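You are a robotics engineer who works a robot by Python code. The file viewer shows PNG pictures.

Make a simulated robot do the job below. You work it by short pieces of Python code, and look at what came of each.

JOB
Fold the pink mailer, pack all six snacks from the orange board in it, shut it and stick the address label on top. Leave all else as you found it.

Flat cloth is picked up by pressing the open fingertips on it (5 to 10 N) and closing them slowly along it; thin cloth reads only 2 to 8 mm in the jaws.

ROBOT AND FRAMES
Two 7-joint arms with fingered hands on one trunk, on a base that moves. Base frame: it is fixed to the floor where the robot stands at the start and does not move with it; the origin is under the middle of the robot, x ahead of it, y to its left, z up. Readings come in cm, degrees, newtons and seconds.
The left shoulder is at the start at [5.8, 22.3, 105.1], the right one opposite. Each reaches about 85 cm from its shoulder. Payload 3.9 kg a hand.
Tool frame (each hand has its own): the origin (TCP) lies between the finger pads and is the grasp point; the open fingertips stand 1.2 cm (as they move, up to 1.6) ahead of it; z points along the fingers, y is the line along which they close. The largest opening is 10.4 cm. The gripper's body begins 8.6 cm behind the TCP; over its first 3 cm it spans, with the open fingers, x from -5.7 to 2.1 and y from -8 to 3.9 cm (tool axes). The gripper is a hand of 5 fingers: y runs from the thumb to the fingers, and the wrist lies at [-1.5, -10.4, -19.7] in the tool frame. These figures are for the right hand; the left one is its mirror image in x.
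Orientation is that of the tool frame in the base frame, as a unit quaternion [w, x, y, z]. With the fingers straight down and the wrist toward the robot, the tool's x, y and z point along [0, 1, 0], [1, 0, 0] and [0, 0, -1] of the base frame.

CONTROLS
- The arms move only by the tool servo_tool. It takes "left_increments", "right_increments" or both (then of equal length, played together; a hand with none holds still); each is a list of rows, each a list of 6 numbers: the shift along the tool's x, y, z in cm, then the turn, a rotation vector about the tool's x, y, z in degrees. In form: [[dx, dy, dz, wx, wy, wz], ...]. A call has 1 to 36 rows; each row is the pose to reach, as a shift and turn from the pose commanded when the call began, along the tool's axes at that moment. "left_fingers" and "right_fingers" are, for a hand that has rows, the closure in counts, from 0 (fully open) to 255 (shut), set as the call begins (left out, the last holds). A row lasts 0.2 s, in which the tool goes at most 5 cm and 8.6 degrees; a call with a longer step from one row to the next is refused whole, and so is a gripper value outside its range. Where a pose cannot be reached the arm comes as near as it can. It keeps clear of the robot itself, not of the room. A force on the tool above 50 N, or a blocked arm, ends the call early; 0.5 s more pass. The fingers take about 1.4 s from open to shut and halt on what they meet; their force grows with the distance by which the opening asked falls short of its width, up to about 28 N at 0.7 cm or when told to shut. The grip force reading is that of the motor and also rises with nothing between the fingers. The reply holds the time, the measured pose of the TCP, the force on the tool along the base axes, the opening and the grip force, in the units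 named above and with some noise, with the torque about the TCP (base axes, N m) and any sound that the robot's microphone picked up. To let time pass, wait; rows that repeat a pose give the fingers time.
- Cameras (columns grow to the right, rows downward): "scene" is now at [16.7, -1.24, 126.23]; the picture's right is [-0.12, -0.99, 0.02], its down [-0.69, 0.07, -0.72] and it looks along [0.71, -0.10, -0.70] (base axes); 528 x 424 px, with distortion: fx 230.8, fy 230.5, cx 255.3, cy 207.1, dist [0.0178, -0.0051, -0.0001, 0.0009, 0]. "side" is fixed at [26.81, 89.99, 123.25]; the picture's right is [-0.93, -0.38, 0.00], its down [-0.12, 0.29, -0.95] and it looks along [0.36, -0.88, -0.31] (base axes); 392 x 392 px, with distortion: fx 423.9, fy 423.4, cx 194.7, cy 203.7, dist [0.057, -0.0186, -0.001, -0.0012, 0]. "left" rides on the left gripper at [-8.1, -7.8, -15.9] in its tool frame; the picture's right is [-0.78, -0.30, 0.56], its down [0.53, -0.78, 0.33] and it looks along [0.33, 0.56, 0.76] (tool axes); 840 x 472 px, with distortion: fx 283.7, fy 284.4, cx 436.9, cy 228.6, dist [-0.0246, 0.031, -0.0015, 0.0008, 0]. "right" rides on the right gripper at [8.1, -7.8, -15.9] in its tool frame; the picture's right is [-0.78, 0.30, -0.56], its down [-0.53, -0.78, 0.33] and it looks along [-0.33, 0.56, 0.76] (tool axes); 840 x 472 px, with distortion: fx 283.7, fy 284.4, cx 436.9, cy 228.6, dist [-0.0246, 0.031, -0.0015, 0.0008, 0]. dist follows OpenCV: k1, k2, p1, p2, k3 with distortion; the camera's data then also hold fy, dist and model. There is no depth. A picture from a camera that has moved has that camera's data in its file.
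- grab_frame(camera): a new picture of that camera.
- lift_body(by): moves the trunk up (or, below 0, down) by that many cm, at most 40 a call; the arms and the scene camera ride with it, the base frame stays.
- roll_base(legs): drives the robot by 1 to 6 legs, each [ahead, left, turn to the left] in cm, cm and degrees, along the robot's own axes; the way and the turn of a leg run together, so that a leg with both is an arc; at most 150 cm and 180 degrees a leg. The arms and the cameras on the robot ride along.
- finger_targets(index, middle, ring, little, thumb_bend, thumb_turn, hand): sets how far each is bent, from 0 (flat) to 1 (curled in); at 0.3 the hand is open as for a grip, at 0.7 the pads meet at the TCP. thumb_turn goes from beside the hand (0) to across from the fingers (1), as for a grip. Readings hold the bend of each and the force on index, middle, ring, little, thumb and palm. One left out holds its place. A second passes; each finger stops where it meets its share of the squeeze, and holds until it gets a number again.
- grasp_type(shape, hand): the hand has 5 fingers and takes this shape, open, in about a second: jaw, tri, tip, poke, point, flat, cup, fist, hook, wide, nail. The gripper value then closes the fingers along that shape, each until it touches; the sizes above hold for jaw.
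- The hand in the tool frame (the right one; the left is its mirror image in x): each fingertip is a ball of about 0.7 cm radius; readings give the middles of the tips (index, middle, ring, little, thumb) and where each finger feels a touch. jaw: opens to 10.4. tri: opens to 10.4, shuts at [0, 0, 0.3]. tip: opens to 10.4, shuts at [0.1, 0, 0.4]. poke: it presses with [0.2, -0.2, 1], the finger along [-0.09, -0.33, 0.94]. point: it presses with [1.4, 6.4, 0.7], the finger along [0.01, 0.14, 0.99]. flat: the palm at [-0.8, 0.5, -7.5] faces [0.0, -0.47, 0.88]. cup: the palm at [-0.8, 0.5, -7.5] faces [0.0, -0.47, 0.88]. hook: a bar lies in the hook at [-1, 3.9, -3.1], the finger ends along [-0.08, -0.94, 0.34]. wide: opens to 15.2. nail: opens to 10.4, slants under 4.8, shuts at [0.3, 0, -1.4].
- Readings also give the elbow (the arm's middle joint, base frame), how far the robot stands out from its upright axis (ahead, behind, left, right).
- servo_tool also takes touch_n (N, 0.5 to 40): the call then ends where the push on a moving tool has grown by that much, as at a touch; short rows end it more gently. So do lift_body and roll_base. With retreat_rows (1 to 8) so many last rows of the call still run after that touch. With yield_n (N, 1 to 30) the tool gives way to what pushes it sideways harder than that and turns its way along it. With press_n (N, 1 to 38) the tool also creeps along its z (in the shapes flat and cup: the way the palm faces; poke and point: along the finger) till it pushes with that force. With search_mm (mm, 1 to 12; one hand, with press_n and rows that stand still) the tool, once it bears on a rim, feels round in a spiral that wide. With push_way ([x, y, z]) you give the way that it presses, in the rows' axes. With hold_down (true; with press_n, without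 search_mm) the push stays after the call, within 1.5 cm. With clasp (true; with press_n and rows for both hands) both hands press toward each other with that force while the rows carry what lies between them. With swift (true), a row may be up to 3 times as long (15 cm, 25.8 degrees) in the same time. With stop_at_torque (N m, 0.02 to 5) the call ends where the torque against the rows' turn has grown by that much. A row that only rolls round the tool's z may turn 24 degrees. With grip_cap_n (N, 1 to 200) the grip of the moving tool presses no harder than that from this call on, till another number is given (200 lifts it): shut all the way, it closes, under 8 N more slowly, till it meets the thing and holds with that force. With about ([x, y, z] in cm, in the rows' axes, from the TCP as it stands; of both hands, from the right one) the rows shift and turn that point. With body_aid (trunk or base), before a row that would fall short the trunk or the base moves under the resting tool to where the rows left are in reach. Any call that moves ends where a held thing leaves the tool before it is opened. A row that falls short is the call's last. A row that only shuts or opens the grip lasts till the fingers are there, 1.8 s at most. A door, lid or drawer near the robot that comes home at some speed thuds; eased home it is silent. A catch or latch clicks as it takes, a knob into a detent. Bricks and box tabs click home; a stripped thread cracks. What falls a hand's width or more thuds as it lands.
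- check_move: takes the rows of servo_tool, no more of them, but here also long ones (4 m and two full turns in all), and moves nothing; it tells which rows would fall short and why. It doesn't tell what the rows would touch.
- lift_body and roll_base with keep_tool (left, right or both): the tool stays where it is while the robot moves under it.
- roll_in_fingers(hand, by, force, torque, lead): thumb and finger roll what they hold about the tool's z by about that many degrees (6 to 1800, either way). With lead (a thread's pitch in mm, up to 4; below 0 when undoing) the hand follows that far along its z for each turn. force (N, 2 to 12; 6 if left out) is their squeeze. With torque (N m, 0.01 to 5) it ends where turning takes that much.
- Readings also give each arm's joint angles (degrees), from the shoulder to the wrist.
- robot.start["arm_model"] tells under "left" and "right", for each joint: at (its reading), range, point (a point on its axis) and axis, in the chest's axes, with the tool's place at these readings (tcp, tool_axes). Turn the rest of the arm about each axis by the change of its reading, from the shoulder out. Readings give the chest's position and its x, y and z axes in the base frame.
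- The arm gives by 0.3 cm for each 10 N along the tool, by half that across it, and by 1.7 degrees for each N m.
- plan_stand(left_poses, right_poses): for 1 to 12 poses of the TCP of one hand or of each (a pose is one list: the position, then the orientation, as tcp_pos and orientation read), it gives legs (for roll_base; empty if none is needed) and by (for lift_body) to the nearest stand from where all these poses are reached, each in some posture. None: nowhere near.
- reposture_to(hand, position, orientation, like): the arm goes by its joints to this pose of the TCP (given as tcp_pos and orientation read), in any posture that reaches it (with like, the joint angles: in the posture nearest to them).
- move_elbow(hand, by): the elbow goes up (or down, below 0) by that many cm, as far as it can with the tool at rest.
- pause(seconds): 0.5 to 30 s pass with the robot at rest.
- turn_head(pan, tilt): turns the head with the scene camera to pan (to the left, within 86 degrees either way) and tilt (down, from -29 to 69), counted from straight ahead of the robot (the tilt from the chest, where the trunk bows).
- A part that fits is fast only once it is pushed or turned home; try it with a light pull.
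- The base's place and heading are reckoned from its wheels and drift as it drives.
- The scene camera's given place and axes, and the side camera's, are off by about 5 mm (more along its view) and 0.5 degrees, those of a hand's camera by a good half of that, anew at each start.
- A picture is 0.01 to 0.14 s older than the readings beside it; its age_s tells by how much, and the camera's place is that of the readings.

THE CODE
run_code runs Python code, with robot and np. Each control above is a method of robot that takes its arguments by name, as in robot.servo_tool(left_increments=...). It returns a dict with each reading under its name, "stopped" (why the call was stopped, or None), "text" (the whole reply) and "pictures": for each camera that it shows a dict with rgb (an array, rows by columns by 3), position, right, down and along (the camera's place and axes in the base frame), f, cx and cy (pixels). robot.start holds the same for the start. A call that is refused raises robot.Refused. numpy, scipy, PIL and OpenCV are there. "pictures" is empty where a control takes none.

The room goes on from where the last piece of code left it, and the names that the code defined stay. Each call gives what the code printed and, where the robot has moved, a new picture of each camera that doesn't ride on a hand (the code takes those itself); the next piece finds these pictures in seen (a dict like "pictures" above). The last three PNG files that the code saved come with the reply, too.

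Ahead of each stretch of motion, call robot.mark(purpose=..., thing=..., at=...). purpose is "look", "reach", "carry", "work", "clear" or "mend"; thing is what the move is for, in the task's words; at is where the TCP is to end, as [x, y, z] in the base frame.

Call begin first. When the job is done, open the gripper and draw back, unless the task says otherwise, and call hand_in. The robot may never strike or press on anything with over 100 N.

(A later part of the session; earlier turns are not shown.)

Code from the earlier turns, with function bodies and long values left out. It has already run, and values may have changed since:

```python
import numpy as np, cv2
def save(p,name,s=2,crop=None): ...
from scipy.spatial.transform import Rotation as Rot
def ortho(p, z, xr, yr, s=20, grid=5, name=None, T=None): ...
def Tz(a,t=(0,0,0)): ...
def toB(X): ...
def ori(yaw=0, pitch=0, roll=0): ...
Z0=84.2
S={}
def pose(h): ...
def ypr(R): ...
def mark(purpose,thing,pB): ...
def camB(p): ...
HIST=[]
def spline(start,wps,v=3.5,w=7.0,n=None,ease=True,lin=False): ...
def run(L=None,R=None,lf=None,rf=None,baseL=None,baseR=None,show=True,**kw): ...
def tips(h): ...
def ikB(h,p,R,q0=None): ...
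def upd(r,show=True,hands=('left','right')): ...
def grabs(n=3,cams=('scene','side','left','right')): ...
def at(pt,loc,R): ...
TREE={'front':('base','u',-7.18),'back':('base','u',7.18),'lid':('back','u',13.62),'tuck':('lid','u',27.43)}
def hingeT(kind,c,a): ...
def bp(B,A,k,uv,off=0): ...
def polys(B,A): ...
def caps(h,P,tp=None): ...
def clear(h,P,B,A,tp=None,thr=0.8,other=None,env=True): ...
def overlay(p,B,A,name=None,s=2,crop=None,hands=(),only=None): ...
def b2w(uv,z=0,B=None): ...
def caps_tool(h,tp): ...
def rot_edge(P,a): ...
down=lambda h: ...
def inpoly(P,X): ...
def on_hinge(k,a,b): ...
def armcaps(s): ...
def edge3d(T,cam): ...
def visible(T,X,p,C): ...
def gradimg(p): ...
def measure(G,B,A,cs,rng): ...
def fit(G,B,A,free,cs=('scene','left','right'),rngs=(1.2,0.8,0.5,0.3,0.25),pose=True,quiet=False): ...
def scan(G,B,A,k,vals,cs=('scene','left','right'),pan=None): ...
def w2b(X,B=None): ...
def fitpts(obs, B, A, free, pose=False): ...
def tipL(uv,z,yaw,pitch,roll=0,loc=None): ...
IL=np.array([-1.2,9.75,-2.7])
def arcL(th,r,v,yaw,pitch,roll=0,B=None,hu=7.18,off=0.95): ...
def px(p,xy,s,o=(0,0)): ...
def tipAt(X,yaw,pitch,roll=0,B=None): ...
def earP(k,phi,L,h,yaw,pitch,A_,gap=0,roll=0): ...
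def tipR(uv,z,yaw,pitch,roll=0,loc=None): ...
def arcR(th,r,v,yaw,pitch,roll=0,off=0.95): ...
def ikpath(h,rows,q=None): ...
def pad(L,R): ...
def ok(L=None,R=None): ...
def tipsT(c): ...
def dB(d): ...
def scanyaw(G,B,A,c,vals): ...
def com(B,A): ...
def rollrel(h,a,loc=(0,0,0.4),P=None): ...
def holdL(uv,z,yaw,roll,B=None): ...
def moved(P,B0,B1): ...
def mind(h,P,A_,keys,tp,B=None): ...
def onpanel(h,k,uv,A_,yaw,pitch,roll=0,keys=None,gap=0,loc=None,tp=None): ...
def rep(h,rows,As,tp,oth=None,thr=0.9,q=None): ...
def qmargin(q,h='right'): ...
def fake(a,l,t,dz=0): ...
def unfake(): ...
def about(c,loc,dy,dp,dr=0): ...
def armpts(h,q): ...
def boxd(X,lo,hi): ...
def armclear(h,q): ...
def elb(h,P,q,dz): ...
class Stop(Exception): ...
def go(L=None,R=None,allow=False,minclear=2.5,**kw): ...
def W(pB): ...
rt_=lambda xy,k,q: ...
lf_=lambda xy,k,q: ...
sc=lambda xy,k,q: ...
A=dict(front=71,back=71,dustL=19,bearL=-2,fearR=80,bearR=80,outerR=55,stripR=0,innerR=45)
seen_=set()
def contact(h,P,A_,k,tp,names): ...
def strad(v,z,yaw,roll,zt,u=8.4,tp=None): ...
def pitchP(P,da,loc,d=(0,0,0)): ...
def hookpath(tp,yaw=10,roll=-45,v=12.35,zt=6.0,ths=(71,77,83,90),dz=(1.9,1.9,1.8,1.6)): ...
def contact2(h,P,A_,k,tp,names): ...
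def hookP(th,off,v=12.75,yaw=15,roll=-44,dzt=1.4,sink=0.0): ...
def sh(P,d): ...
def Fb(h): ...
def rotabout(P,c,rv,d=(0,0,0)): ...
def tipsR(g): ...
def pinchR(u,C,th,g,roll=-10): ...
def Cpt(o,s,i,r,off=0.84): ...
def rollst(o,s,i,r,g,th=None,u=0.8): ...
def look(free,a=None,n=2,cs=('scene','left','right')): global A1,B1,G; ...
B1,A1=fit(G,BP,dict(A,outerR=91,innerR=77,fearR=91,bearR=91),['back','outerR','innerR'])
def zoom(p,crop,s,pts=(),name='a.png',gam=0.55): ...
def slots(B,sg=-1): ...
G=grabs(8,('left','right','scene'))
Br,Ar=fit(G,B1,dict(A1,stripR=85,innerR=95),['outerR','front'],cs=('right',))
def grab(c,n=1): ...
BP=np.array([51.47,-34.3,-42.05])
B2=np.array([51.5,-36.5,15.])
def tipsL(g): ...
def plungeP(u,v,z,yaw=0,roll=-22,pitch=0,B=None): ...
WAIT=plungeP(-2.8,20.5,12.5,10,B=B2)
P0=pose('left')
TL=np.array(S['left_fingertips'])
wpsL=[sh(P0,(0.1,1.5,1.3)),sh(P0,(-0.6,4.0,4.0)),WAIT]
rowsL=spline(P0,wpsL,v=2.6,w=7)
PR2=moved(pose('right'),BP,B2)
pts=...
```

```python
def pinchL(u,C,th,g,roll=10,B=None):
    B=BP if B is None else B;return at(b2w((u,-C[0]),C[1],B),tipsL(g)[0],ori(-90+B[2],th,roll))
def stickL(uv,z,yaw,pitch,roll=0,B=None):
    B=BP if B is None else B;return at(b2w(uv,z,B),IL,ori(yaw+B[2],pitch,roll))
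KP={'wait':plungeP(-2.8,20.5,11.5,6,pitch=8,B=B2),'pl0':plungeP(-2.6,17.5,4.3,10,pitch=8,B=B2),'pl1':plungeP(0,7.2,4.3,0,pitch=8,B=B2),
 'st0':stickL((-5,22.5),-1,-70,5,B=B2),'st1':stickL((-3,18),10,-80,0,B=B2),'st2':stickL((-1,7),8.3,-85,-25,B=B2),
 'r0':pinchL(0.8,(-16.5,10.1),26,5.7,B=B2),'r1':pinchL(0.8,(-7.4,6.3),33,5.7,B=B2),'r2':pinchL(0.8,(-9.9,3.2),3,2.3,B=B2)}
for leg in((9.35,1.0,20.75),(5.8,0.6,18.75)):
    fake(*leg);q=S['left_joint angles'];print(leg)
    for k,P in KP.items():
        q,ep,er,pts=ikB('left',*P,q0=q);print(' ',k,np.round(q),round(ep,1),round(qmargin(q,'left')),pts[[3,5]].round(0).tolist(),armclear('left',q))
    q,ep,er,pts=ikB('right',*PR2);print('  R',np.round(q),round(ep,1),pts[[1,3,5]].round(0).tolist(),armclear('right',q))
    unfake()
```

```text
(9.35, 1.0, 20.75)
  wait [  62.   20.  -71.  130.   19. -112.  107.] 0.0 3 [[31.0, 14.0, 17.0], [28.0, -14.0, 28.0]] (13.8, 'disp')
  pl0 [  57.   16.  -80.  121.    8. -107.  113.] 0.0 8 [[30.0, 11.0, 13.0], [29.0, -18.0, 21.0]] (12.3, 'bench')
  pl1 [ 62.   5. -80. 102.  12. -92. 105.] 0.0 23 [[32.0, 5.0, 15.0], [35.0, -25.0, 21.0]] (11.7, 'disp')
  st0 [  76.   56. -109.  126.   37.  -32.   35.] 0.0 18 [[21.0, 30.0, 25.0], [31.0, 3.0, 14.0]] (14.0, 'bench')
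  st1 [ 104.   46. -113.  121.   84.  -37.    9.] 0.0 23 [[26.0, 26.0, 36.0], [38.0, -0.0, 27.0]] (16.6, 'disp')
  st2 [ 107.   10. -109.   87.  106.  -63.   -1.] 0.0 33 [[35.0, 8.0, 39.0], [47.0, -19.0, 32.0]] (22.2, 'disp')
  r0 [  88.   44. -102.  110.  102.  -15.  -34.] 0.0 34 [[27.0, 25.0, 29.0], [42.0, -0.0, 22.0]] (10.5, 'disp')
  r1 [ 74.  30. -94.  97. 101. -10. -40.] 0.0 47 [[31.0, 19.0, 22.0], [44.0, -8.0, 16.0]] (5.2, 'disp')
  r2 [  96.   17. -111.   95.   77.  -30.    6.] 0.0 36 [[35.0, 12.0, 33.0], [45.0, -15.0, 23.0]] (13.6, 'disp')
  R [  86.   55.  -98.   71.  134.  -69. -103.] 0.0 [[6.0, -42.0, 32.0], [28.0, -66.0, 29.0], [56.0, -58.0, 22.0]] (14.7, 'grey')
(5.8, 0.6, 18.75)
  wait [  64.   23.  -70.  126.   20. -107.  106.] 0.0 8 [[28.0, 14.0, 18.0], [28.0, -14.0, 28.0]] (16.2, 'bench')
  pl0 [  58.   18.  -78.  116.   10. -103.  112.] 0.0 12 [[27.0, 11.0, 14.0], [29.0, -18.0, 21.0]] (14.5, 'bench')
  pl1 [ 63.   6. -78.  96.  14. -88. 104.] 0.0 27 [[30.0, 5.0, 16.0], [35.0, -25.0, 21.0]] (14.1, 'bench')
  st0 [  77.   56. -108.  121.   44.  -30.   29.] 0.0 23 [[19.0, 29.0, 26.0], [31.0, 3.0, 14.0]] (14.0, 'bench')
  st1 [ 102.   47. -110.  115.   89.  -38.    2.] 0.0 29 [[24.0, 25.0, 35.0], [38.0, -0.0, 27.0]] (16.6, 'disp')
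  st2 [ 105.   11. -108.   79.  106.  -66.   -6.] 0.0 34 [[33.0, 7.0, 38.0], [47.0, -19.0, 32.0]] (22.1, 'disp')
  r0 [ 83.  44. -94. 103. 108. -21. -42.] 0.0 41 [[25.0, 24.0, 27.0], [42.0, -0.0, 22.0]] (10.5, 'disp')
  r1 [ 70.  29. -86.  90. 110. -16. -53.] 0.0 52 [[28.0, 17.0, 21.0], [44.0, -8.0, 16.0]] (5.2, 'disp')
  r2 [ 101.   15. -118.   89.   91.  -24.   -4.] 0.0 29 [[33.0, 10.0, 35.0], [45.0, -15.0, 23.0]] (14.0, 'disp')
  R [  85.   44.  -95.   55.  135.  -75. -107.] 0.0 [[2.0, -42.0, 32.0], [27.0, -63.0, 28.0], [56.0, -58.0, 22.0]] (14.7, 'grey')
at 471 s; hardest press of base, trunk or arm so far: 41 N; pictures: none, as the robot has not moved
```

```python
WAIT=plungeP(-2.8,19.5,12.0,6,pitch=8,B=B2)
P0=pose('left');rowsL=spline(P0,[sh(P0,(-0.1,1.5,1.4)),sh(P0,(-0.8,4.0,4.2)),WAIT],v=2.6,w=7)
PR0=pose('right');rowsR=[PR0]*4+[sh(PR0,(0,0,d)) for d in(0.2,0.45,0.7,0.85)]
mark('clear','pink mailer (let go of the walls)',WAIT[0])
r=go(L=rowsL,R=rowsR,allow=True)
G=grabs(4);B1,A1=fit(G,BP,dict(A,front=88,back=88),['front','back','lid','bearL','dustL','outerR'])
print(w2b(tips('right'),B1)[[0,4]],S['right_finger forces'],Fb('right'))
zoom(G['right'],(300,130,440,260),7,name='a.png',gam=0.8);overlay(G['left'],B1,A1,'b.png',1.5);overlay(G['scene'],B1,A1,'c.png',4,(90,90,300,270))
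```

```text
t 474.3 stopped: None
   right_touch : [[0.19, 0.25, 0.14], [-0.81, 0.23, -3.28], None, None, [0.07, -0.69, 0.38]]
   hardest press of base, trunk or arm so far : 41 N
   stops so far : 1
  left B [ 43.89 -18.48  12.22] ypr [ 20.98   7.99 -22.01] F [ 0.43 -0.81 -0.8 ] gap 12.73 ff [0.0, 0.1, 0.1, 0.0, 0.0, 0.0] q [  66.   43.  -67.  128.   26. -106.  114.]
  right B [ 44.97 -43.02   3.39] ypr [ 48.21   3.67 -10.8 ] F [-2.61 -2.09 19.2 ] gap 1.13 ff [16.3, 17.5, 0.1, 0.0, 23.3, 0.0] q [ 106.   27. -128.   87.  108.  -18.  -21.]
  elbow left [31.02 13.73 21.23] (16.0, 'disp')
  elbow right [ 12.75 -63.61  36.8 ] (14.1, 'shelf')
fit [ 51.49 -34.36 -42.38] {'front': 92.3, 'back': 91.4, 'lid': -0.3, 'bearL': 7.5, 'dustL': 25.0, 'outerR': 88.6} [('scene', 262, 264, 0.93), ('left', 233, 251, 0.85), ('right', 244, 296, 0.7)] med 0.21
[[  0.83 -10.23   3.3 ]
 [  0.98 -11.99   3.13]] [16.3, 17.5, 0.1, 0.0, 23.3, 0.0] [-0.54 -3.3  19.2 ]
at 474 s; hardest press of base, trunk or arm so far: 41 N; pictures: scene, side, a.png, b.png, c.png
```

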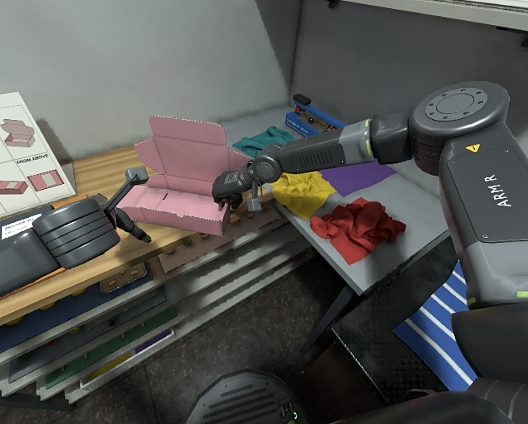

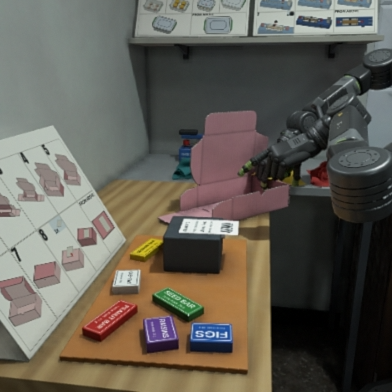

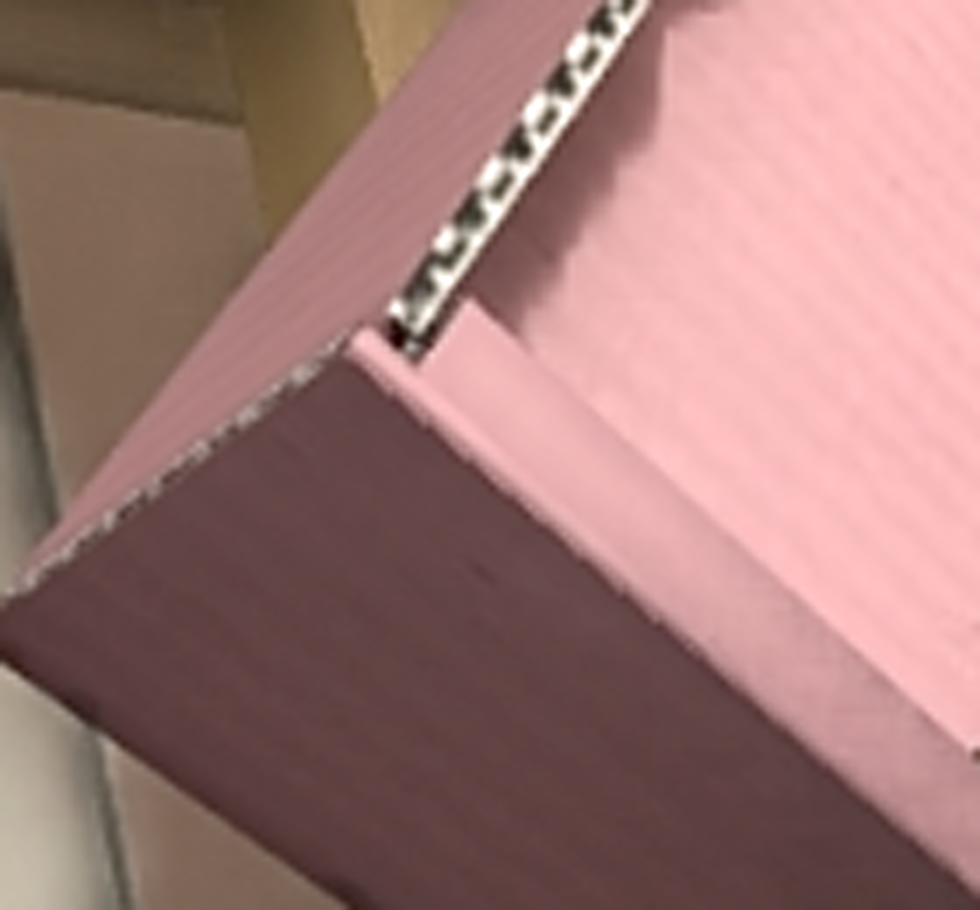

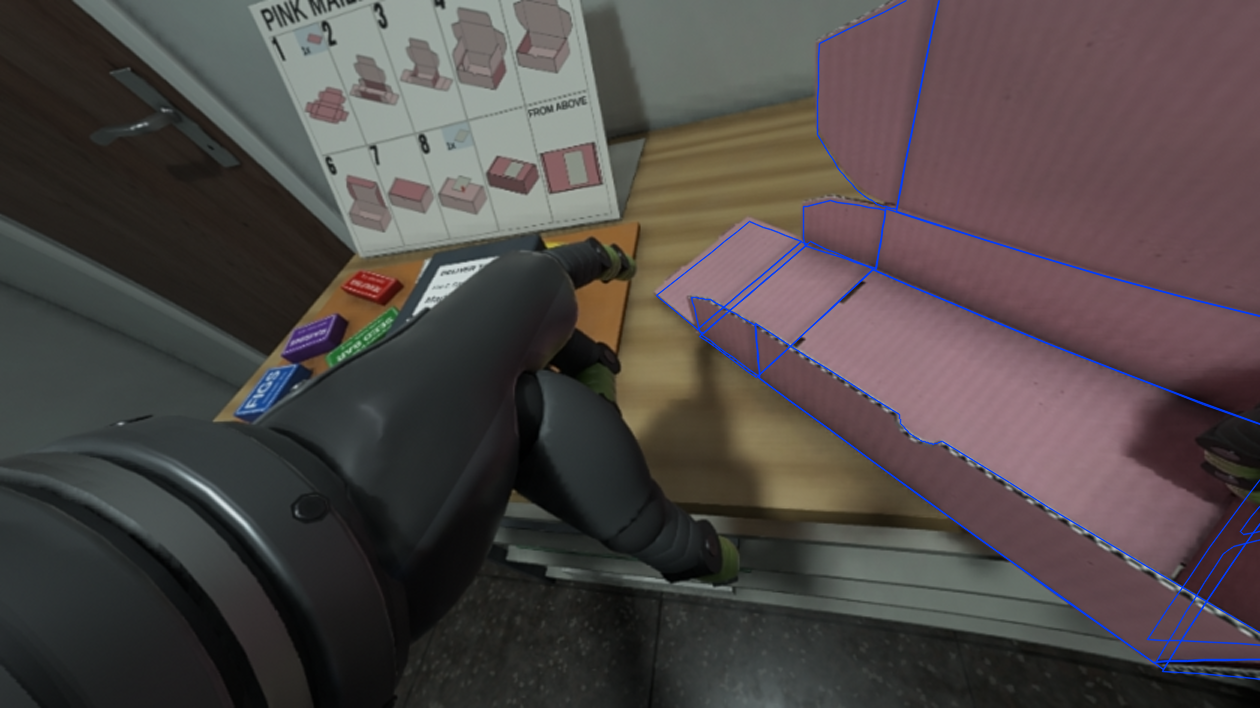

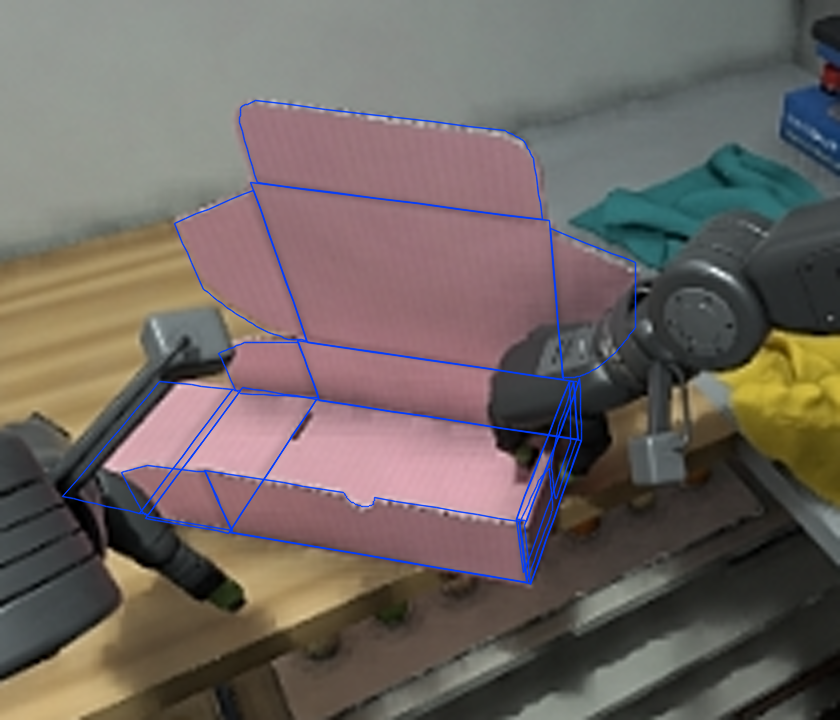

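```python
BP=B1;A.update(front=92,back=91.4,bearL=7.5,dustL=21)
PR0=pose('right');mark('carry','pink mailer (turn it for the left side)',PR2[0])
run(R=[sh(PR0,(0,0,0.3)),sh(PR0,(0,0,0.6))],show=False);print(Fb('right'),S['right_finger forces'])
r=upd(robot.roll_base(legs=[[5.8,0.6,18.75]],keep_tool='both'))
print(S['robot x, y, heading'],toB([*S['robot x, y, heading'][:2],0]))
for h in('left','right'): print(h,armpts(h,S[h+'_joint angles'])[[1,3,5]].round(0).tolist(),armclear(h,S[h+'_joint angles']))
G=grabs(3);B1,A1=fit(G,BP,A,['front','back','lid','bearL','dustL'])
print(w2b(tips('right'),B1)[[0,4]],S['right_finger forces'],Fb('right'))
overlay(G['scene'],B1,A1,'c.png',2);overlay(G['right'],B1,A1,'b.png',1.5)
```

```text
[-0.19  0.12 11.3 ] [17.5, 12.6, 0.0, 0.0, 20.7, 0.1]
t 476.5 stopped: None
   right_touch : [[0.2, 0.32, 0.2], [-0.85, 0.24, -3.28], None, None, [0.03, -0.73, 0.24]]
   hardest press of base, trunk or arm so far : 41 N
   stops so far : 1
   cut short : leg 1
  left B [ 43.99 -18.55  12.27] ypr [ 21.     7.76 -21.59] F [-0.69  0.56 -0.2 ] gap 12.73 ff [0.1, 0.0, 0.0, 0.0, 0.1, 0.0] q [  68.   36.  -70.  127.   26. -106.  113.]
  right B [ 45.06 -43.04   3.37] ypr [ 48.01   3.51 -10.59] F [-1.69  1.6  10.6 ] gap 1.05 ff [17.2, 13.7, 0.1, 0.0, 20.3, 0.1] q [ 117.   31. -144.   98.   98.   -7.   -3.]
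[-0.38, -20.51, 0.1] [ -4.79 -19.95   0.  ]
left [[2.0, 1.0, 32.0], [31.0, 14.0, 21.0], [29.0, -16.0, 29.0]] (15.7, 'disp')
right [[-7.0, -42.0, 32.0], [16.0, -63.0, 42.0], [36.0, -50.0, 22.0]] (13.5, 'shelf')
fit [ 51.43 -34.42 -42.74] {'front': 92.5, 'back': 90.3, 'lid': 2.3, 'bearL': 7.4, 'dustL': 24.8} [('scene', 256, 256, 0.93), ('left', 221, 250, 0.82), ('right', 245, 301, 0.65)] med 0.22
[[  1.02  -9.97   3.18]
 [  1.16 -11.67   3.05]] [17.2, 13.7, 0.1, 0.0, 20.3, 0.1] [-2.33  0.04 10.6 ]
at 476 s; hardest press of base, trunk or arm so far: 41 N; pictures: scene, side, c.png, b.png
```

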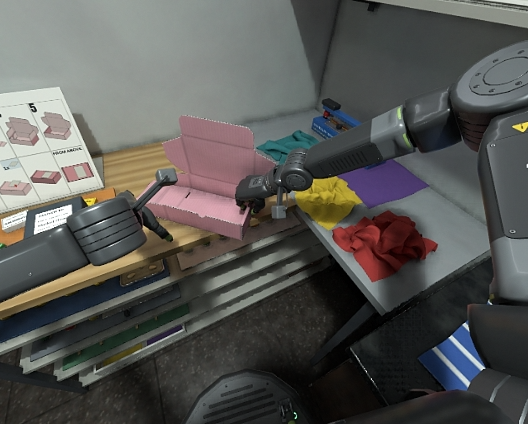

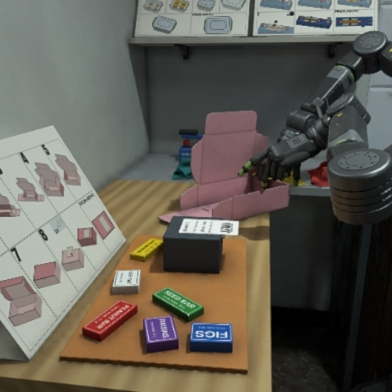

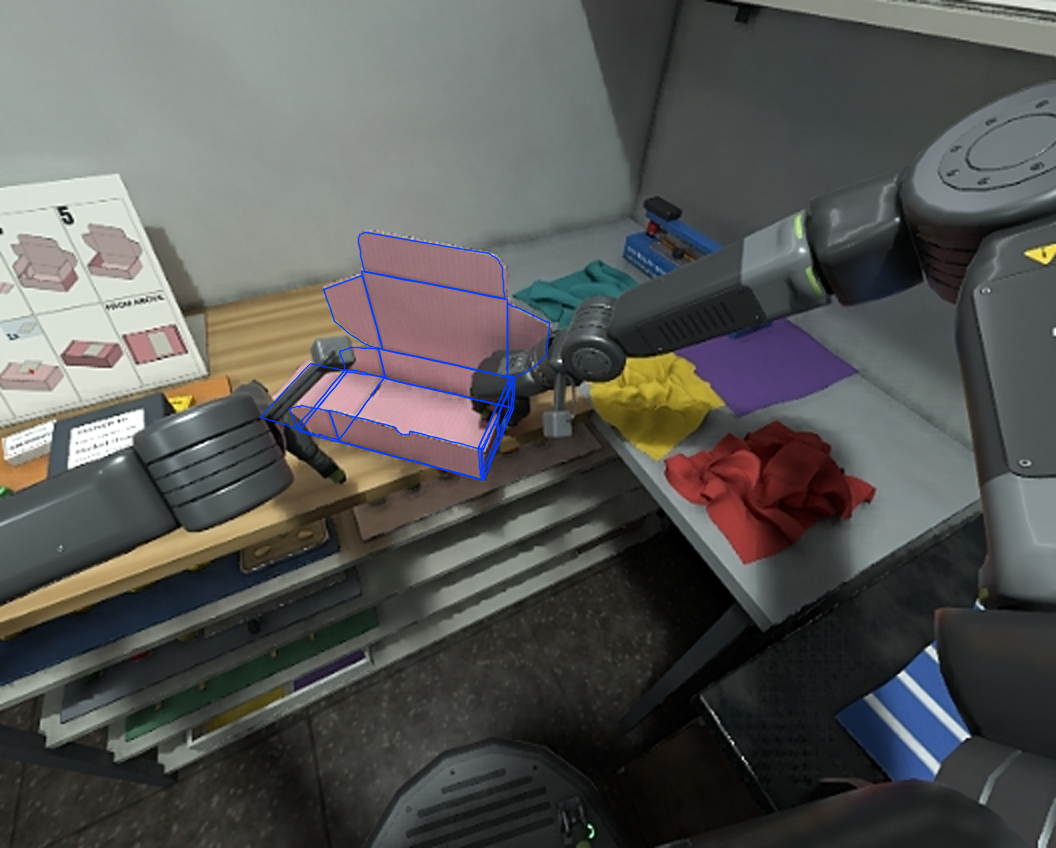

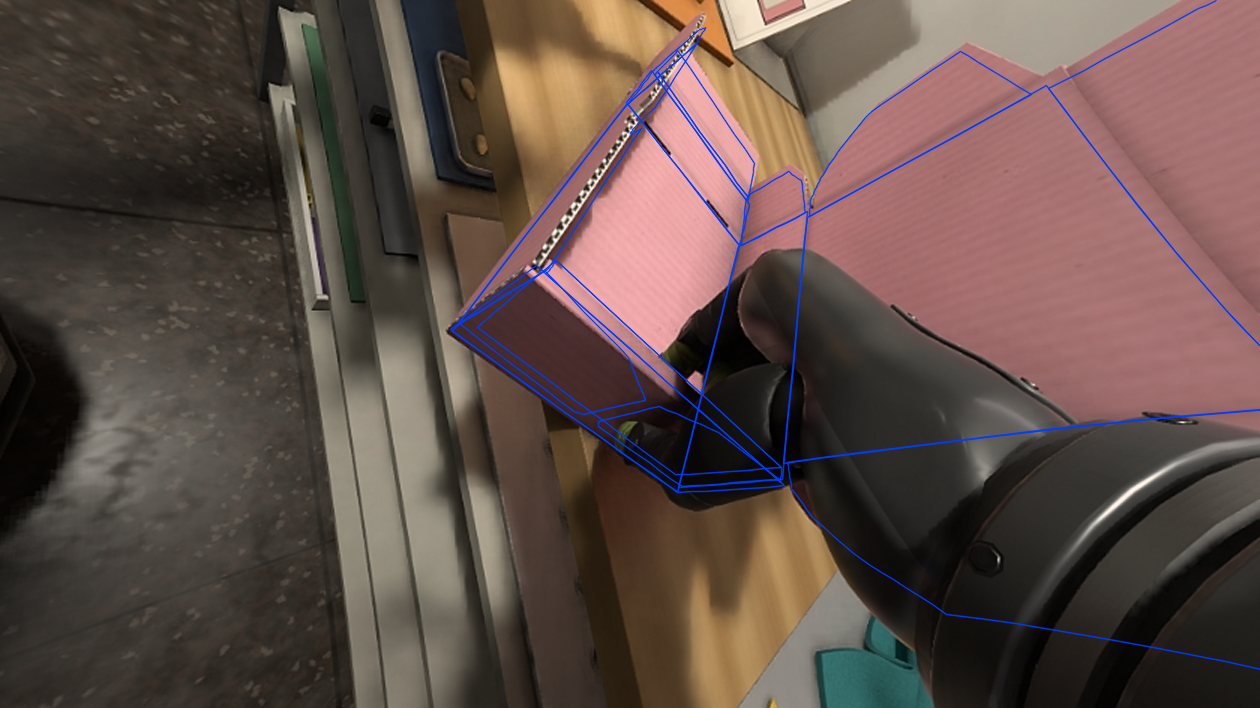

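```python
Bs,As=fit(G,BP,A,['back'],cs=('scene',));
def boxT(B,A):
    T0=Tz(np.radians(B[2]),(B[0],B[1],0.1))
    if A.get('tilt',0):
        Tt=np.eye(4);Tt[:3,:3]=Rot.from_euler('y',-A['tilt'],degrees=True).as_matrix();c=np.array([43.9,0,-0.15]);Tt[:3,3]=c-Tt[:3,:3]@c;T0=Tt@T0
    if A.get('rise',0):
        Tt=np.eye(4);Tt[:3,:3]=Rot.from_euler('x',A['rise'],degrees=True).as_matrix();c=np.array([0,-11.4,-0.2]);Tt[:3,3]=c-Tt[:3,:3]@c;T0=T0@Tt
    T={'base':T0}
    for k,(par,kind,c) in TREE.items(): T[k]=T[par]@hingeT(kind,c,A.get(k,0))
    return T
B1,A1=fit(G,BP,dict(A,rise=2),['rise','front','back','lid','bearL','dustL'])
BP=B1;A.update(A1)
B2=np.array([48.8,-36.5,8.]);PR2=moved(pose('right'),BP,B2)
KP={'wait':plungeP(-2.8,19.5,11.5,6,pitch=8,B=B2),'pl0':plungeP(-2.6,17.5,4.3,10,pitch=8,B=B2),'pl1':plungeP(0,7.2,4.3,0,pitch=8,B=B2),
 'st0':stickL((-5,22.5),-1,-70,5,B=B2),'st1':stickL((-3,18),10,-80,0,B=B2),'st2':stickL((-1,7),8.3,-85,-25,B=B2),
 'r0':pinchL(0.8,(-16.5,10.1),26,5.7,B=B2),'r1':pinchL(0.8,(-7.4,6.3),33,5.7,B=B2),'r2':pinchL(0.8,(-9.9,3.2),3,2.3,B=B2)}
q=S['left_joint angles']
for k,P in KP.items():
    q,ep,er,pts=ikB('left',*P,q0=q);print(' ',k,np.round(q),round(ep,1),round(qmargin(q,'left')),pts[[3,5]].round(0).tolist(),armclear('left',q))
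path=[BP,np.array([52.3,-35.3,-25]),np.array([51.0,-36.2,-6]),B2]
rowsR=spline(pose('right'),[moved(pose('right'),BP,b) for b in path[1:]],v=1.5,w=4.5);print(len(rowsR))
for q,ep,er,pts in ikpath('right',rowsR)[::2]: print(np.round(q),round(ep,1),pts[[3,5]].round(0).tolist(),armclear('right',q))
print(ok(R=rowsR))
for b in path: print({k:np.round(polys(b,A)[k][2:4,:2],1).tolist() for k in('innerL',)},com(b,A),clear('left',pose('left'),b,A,tp=TL,thr=3))
```

```text
fit [ 51.45 -34.54 -42.6 ] {'back': 91.9} [('scene', 237, 237, 0.98)] med 0.1
fit [ 51.35 -34.29 -42.24] {'rise': 1.4, 'front': 93.3, 'back': 91.1, 'lid': 1.6, 'bearL': 9.4, 'dustL': 24.0} [('scene', 233, 236, 0.98), ('left', 230, 231, 0.98), ('right', 266, 283, 0.8)] med 0.16
  wait [ 67.  42. -70. 130.  27. -98. 108.] 0.0 14 [[29.0, 17.0, 21.0], [29.0, -13.0, 28.0]] (17.7, 'disp')
  pl0 [ 61.  37. -77. 123.  16. -96. 115.] 0.0 19 [[29.0, 14.0, 18.0], [29.0, -16.0, 21.0]] (15.7, 'bench')
  pl1 [ 65.  24. -78. 106.  18. -85. 106.] 0.0 30 [[31.0, 7.0, 18.0], [34.0, -23.0, 21.0]] (13.2, 'disp')
  st0 [  82.   71. -114.  119.   63.  -21.    8.] 0.0 25 [[20.0, 29.0, 29.0], [33.0, 5.0, 14.0]] (12.4, 'disp')
  st1 [ 102.   64. -110.  114.   98.  -41.  -15.] 0.0 30 [[24.0, 26.0, 34.0], [40.0, 1.0, 27.0]] (15.6, 'disp')
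  st2 [ 106.   27. -109.   86.  105.  -67.  -10.] 0.0 38 [[34.0, 8.0, 38.0], [47.0, -18.0, 32.0]] (21.9, 'disp')
  r0 [ 78.  59. -87. 103. 124. -27. -62.] 0.0 40 [[25.0, 24.0, 27.0], [44.0, 0.0, 22.0]] (9.7, 'disp')
  r1 [ 67.  44. -81.  92. 127. -21. -71.] 0.0 37 [[29.0, 18.0, 21.0], [45.0, -7.0, 16.0]] (4.5, 'disp')
  r2 [ 106.   29. -126.   94.  103.  -19.  -17.] 0.0 21 [[33.0, 10.0, 37.0], [45.0, -14.0, 23.0]] (13.6, 'disp')
13
[ 109.   36. -132.   95.  102.  -16.  -15.] 0.0 [[15.0, -65.0, 38.0], [37.0, -51.0, 22.0]] (11.9, 'shelf')
[  97.   40. -114.   85.  115.  -30.  -44.] 0.0 [[15.0, -67.0, 33.0], [40.0, -54.0, 22.0]] (13.0, 'shelf')
[  90.   38. -103.   75.  122.  -41.  -62.] 0.0 [[15.0, -66.0, 30.0], [43.0, -56.0, 22.0]] (15.1, 'shelf')
[ 86.  35. -96.  65. 126. -52. -77.] 0.0 [[17.0, -65.0, 28.0], [45.0, -57.0, 22.0]] (14.9, 'grey')
[ 84.  31. -91.  54. 127. -63. -88.] 0.0 [[18.0, -63.0, 27.0], [48.0, -58.0, 22.0]] (14.9, 'grey')
[ 83.  25. -88.  44. 127. -73. -98.] 0.0 [[20.0, -60.0, 27.0], [50.0, -59.0, 22.0]] (14.9, 'grey')
[  83.   21.  -86.   36.  126.  -80. -106.] 0.0 [[21.0, -58.0, 26.0], [51.0, -59.0, 22.0]] (14.9, 'grey')
True
{'innerL': [[72.9, -20.3], [63.2, -11.5]]} [ 53.38 -35.06   6.41] {}
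{'innerL': [[68.7, -15.5], [56.9, -10.0]]} [ 54.46 -35.44   6.41] {}
{'innerL': [[60.1, -12.2], [47.1, -10.8]]} [ 53.09 -35.63   6.41] {}
{'innerL': [[51.8, -11.0], [38.9, -12.8]]} [ 50.69 -35.44   6.41] {}
at 476 s; hardest press of base, trunk or arm so far: 41 N; pictures: scene, side
```

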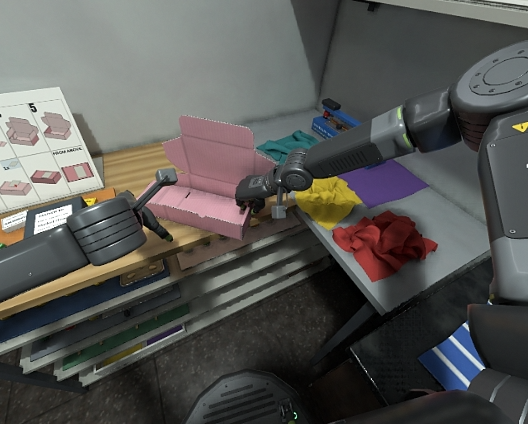

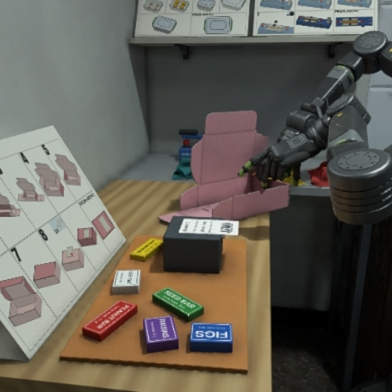

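```python
P0=pose('right');B2=np.array([48.8,-36.8,8.])
path=[np.array([52.2,-36.3,-26]),np.array([51.2,-37.2,-7]),B2]
def lifted(P,dz,dp=0):
    P=pitchP(P,dp,np.array([0,-0.3,3.2]));return (P[0]+[0,0,dz],P[1])
wpsR=[lifted(moved(P0,BP,b),dz,dp) for b,dz,dp in zip(path,(0.45,0.45,0.2),(0,-0.5,-1.5))]
rowsR=spline(P0,wpsR,v=1.5,w=4.5)
mark('carry','pink mailer (turn it for the left side)',rowsR[-1][0])
go(R=rowsR)
G=grabs(2,('scene','left','right'));B1,A1=fit(G,B2,dict(A,rise=0.5),['rise','front','back','lid','bearL','dustL'],rngs=(2.0,1.2,0.8,0.5,0.3,0.25))
print(w2b(tips('right'),B1)[[0,4]],S['right_finger forces'])
overlay(G['scene'],B1,A1,'c.png',4,(100,90,330,290));overlay(G['left'],B1,A1,'b.png',1.5)
```

```text
t 479.5 stopped: None
   right_touch : [[0.3, 0.38, 0.22], [-0.83, 0.23, -3.16], None, None, [0.14, -0.6, 0.3]]
   hardest press of base, trunk or arm so far : 41 N
   stops so far : 1
  left B [ 44.   -18.48  12.17] ypr [ 21.     7.76 -21.59] F [ 0.03 -0.31 -0.1 ] gap 12.73 ff [0.1, 0.0, 0.0, 0.0, 0.0, 0.0] q [  68.   36.  -70.  127.   26. -106.  113.]
  right B [ 51.55 -47.13   3.5 ] ypr [ 98.07   2.18 -10.55] F [-0.69 -0.36 -0.7 ] gap 1.08 ff [12.0, 4.0, 0.0, 0.0, 12.6, 0.0] q [  87.   22.  -97.   40.  134.  -76. -106.]
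  elbow right [ 21.18 -59.3   27.8 ] (15.5, 'grey')
fit [ 49.13 -36.6    6.45] {'rise': 0.0, 'front': 93.8, 'back': 90.7, 'lid': 2.7, 'bearL': 8.9, 'dustL': 21.0} [('scene', 271, 271, 0.98), ('left', 193, 203, 0.9), ('right', 275, 282, 0.84)] med 0.22
[[  0.91  -9.9    3.29]
 [  1.26 -11.86   3.14]] [12.0, 4.0, 0.0, 0.0, 12.6, 0.0]
at 479 s; hardest press of base, trunk or arm so far: 41 N; pictures: scene, side, c.png, b.png
```

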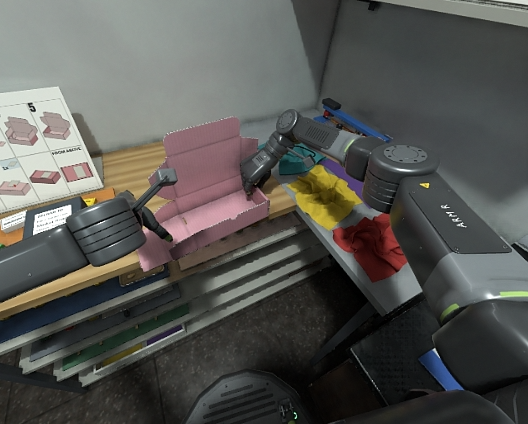

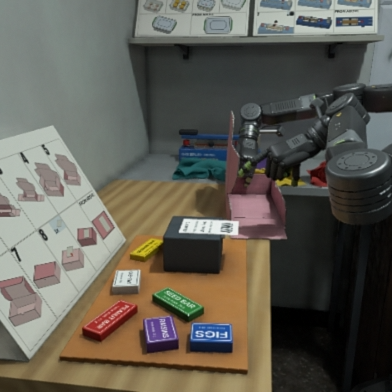

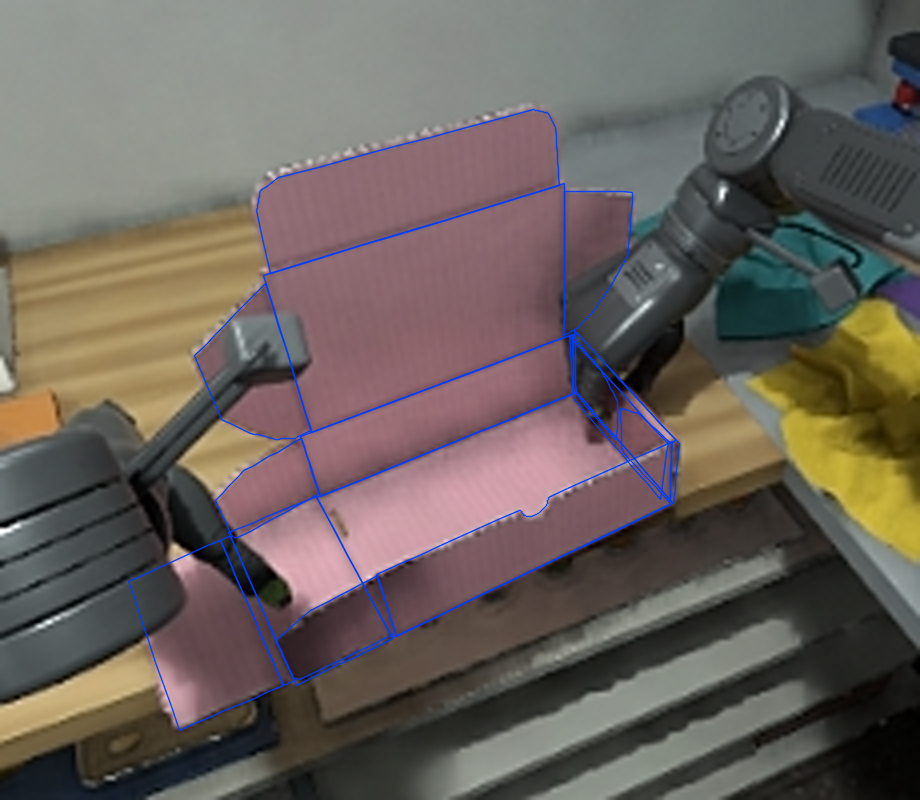

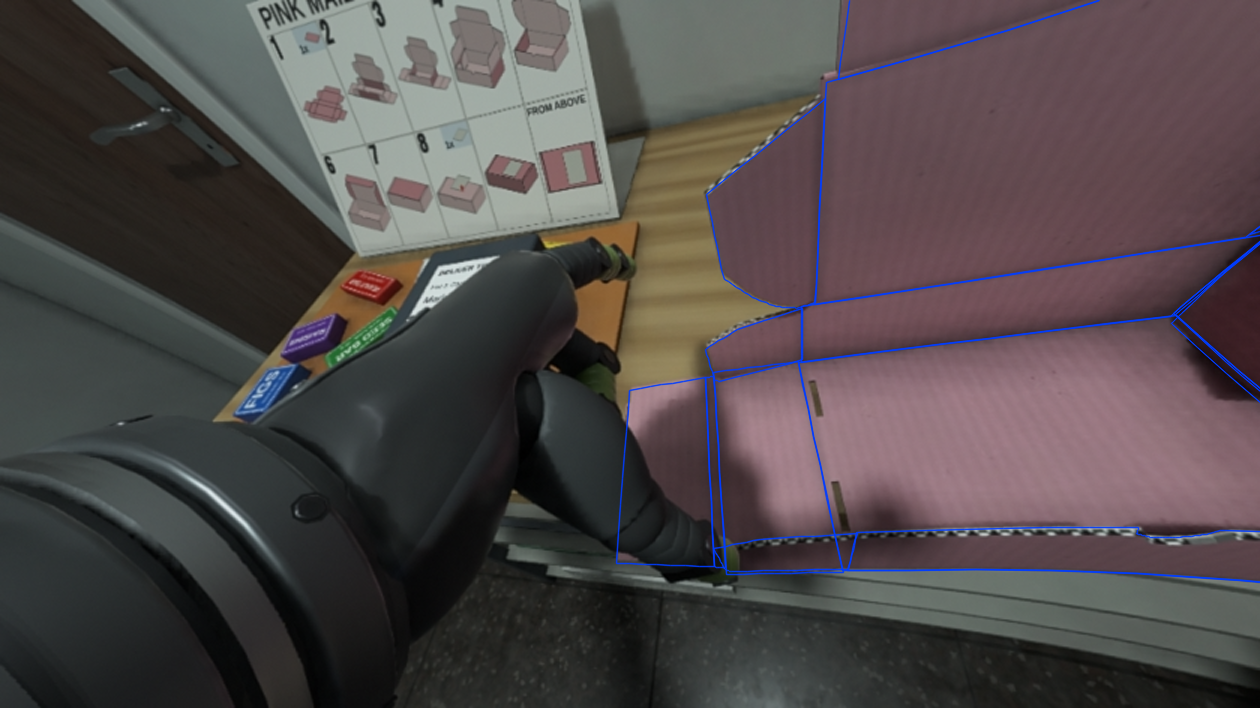

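```python
BP=B1;A.update(A1);A['rise']=0
mark('work','pink mailer (hold it by the right wall)',sh(pose('right'),(0,0,-0.4))[0])
r=run(R=[pose('right')]*6,rf=255,grip_cap_n=2,press_n=20,push_way=down('right'),hold_down=True)
G=grabs(3);B1,A1=fit(G,BP,dict(A,front=89,back=88),['rise','front','back','lid'])
print(w2b(tips('right'),B1)[[0,4]],S['right_finger forces'],Fb('right'))
overlay(G['scene'],B1,A1,'c.png',4,(100,90,330,290));zoom(G['right'],(300,130,440,260),7,name='a.png',gam=0.8);
```

```text
t 481.2 stopped: stopped in row 6 (right hand): the held thing left the tool; the commanded pose is now the measured one
   left_mean force : [-0.14, -0.4, -0.15]
   right_mean force : [-0.55, -0.82, 14.05]
   right_touch : [None, [-0.82, 0.47, -2.92], None, None, [0.02, -0.56, 0.31]]
   hardest press of base, trunk or arm so far : 41 N
   stops so far : 1
  left B [ 44.   -18.52  12.13] ypr [ 21.     7.76 -21.59] F [-0.02 -0.1  -0.3 ] gap 12.73 ff [0.0, 0.0, 0.0, 0.0, 0.0, 0.0] q [  68.   36.  -70.  127.   26. -106.  113.]
  right B [ 51.72 -47.24   3.66] ypr [ 98.05   2.29 -11.26] F [-1.49 -0.7   7.8 ] gap 1.38 ff [0.1, 8.0, 0.1, 0.1, 1.4, 0.1] q [  86.   22.  -95.   39.  134.  -76. -106.]
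fit [ 49.21 -36.62   6.88] {'rise': -0.1, 'front': 92.4, 'back': 91.8, 'lid': 0.9} [('scene', 273, 273, 0.99), ('left', 202, 202, 0.95), ('right', 273, 284, 0.83)] med 0.22
[[  1.17  -9.52   3.4 ]
 [  1.18 -11.98   3.27]] [0.1, 8.0, 0.1, 0.1, 1.4, 0.1] [-1.55 -0.52  7.8 ]
at 483 s; hardest press of base, trunk or arm so far: 41 N; pictures: scene, side, c.png, a.png
```

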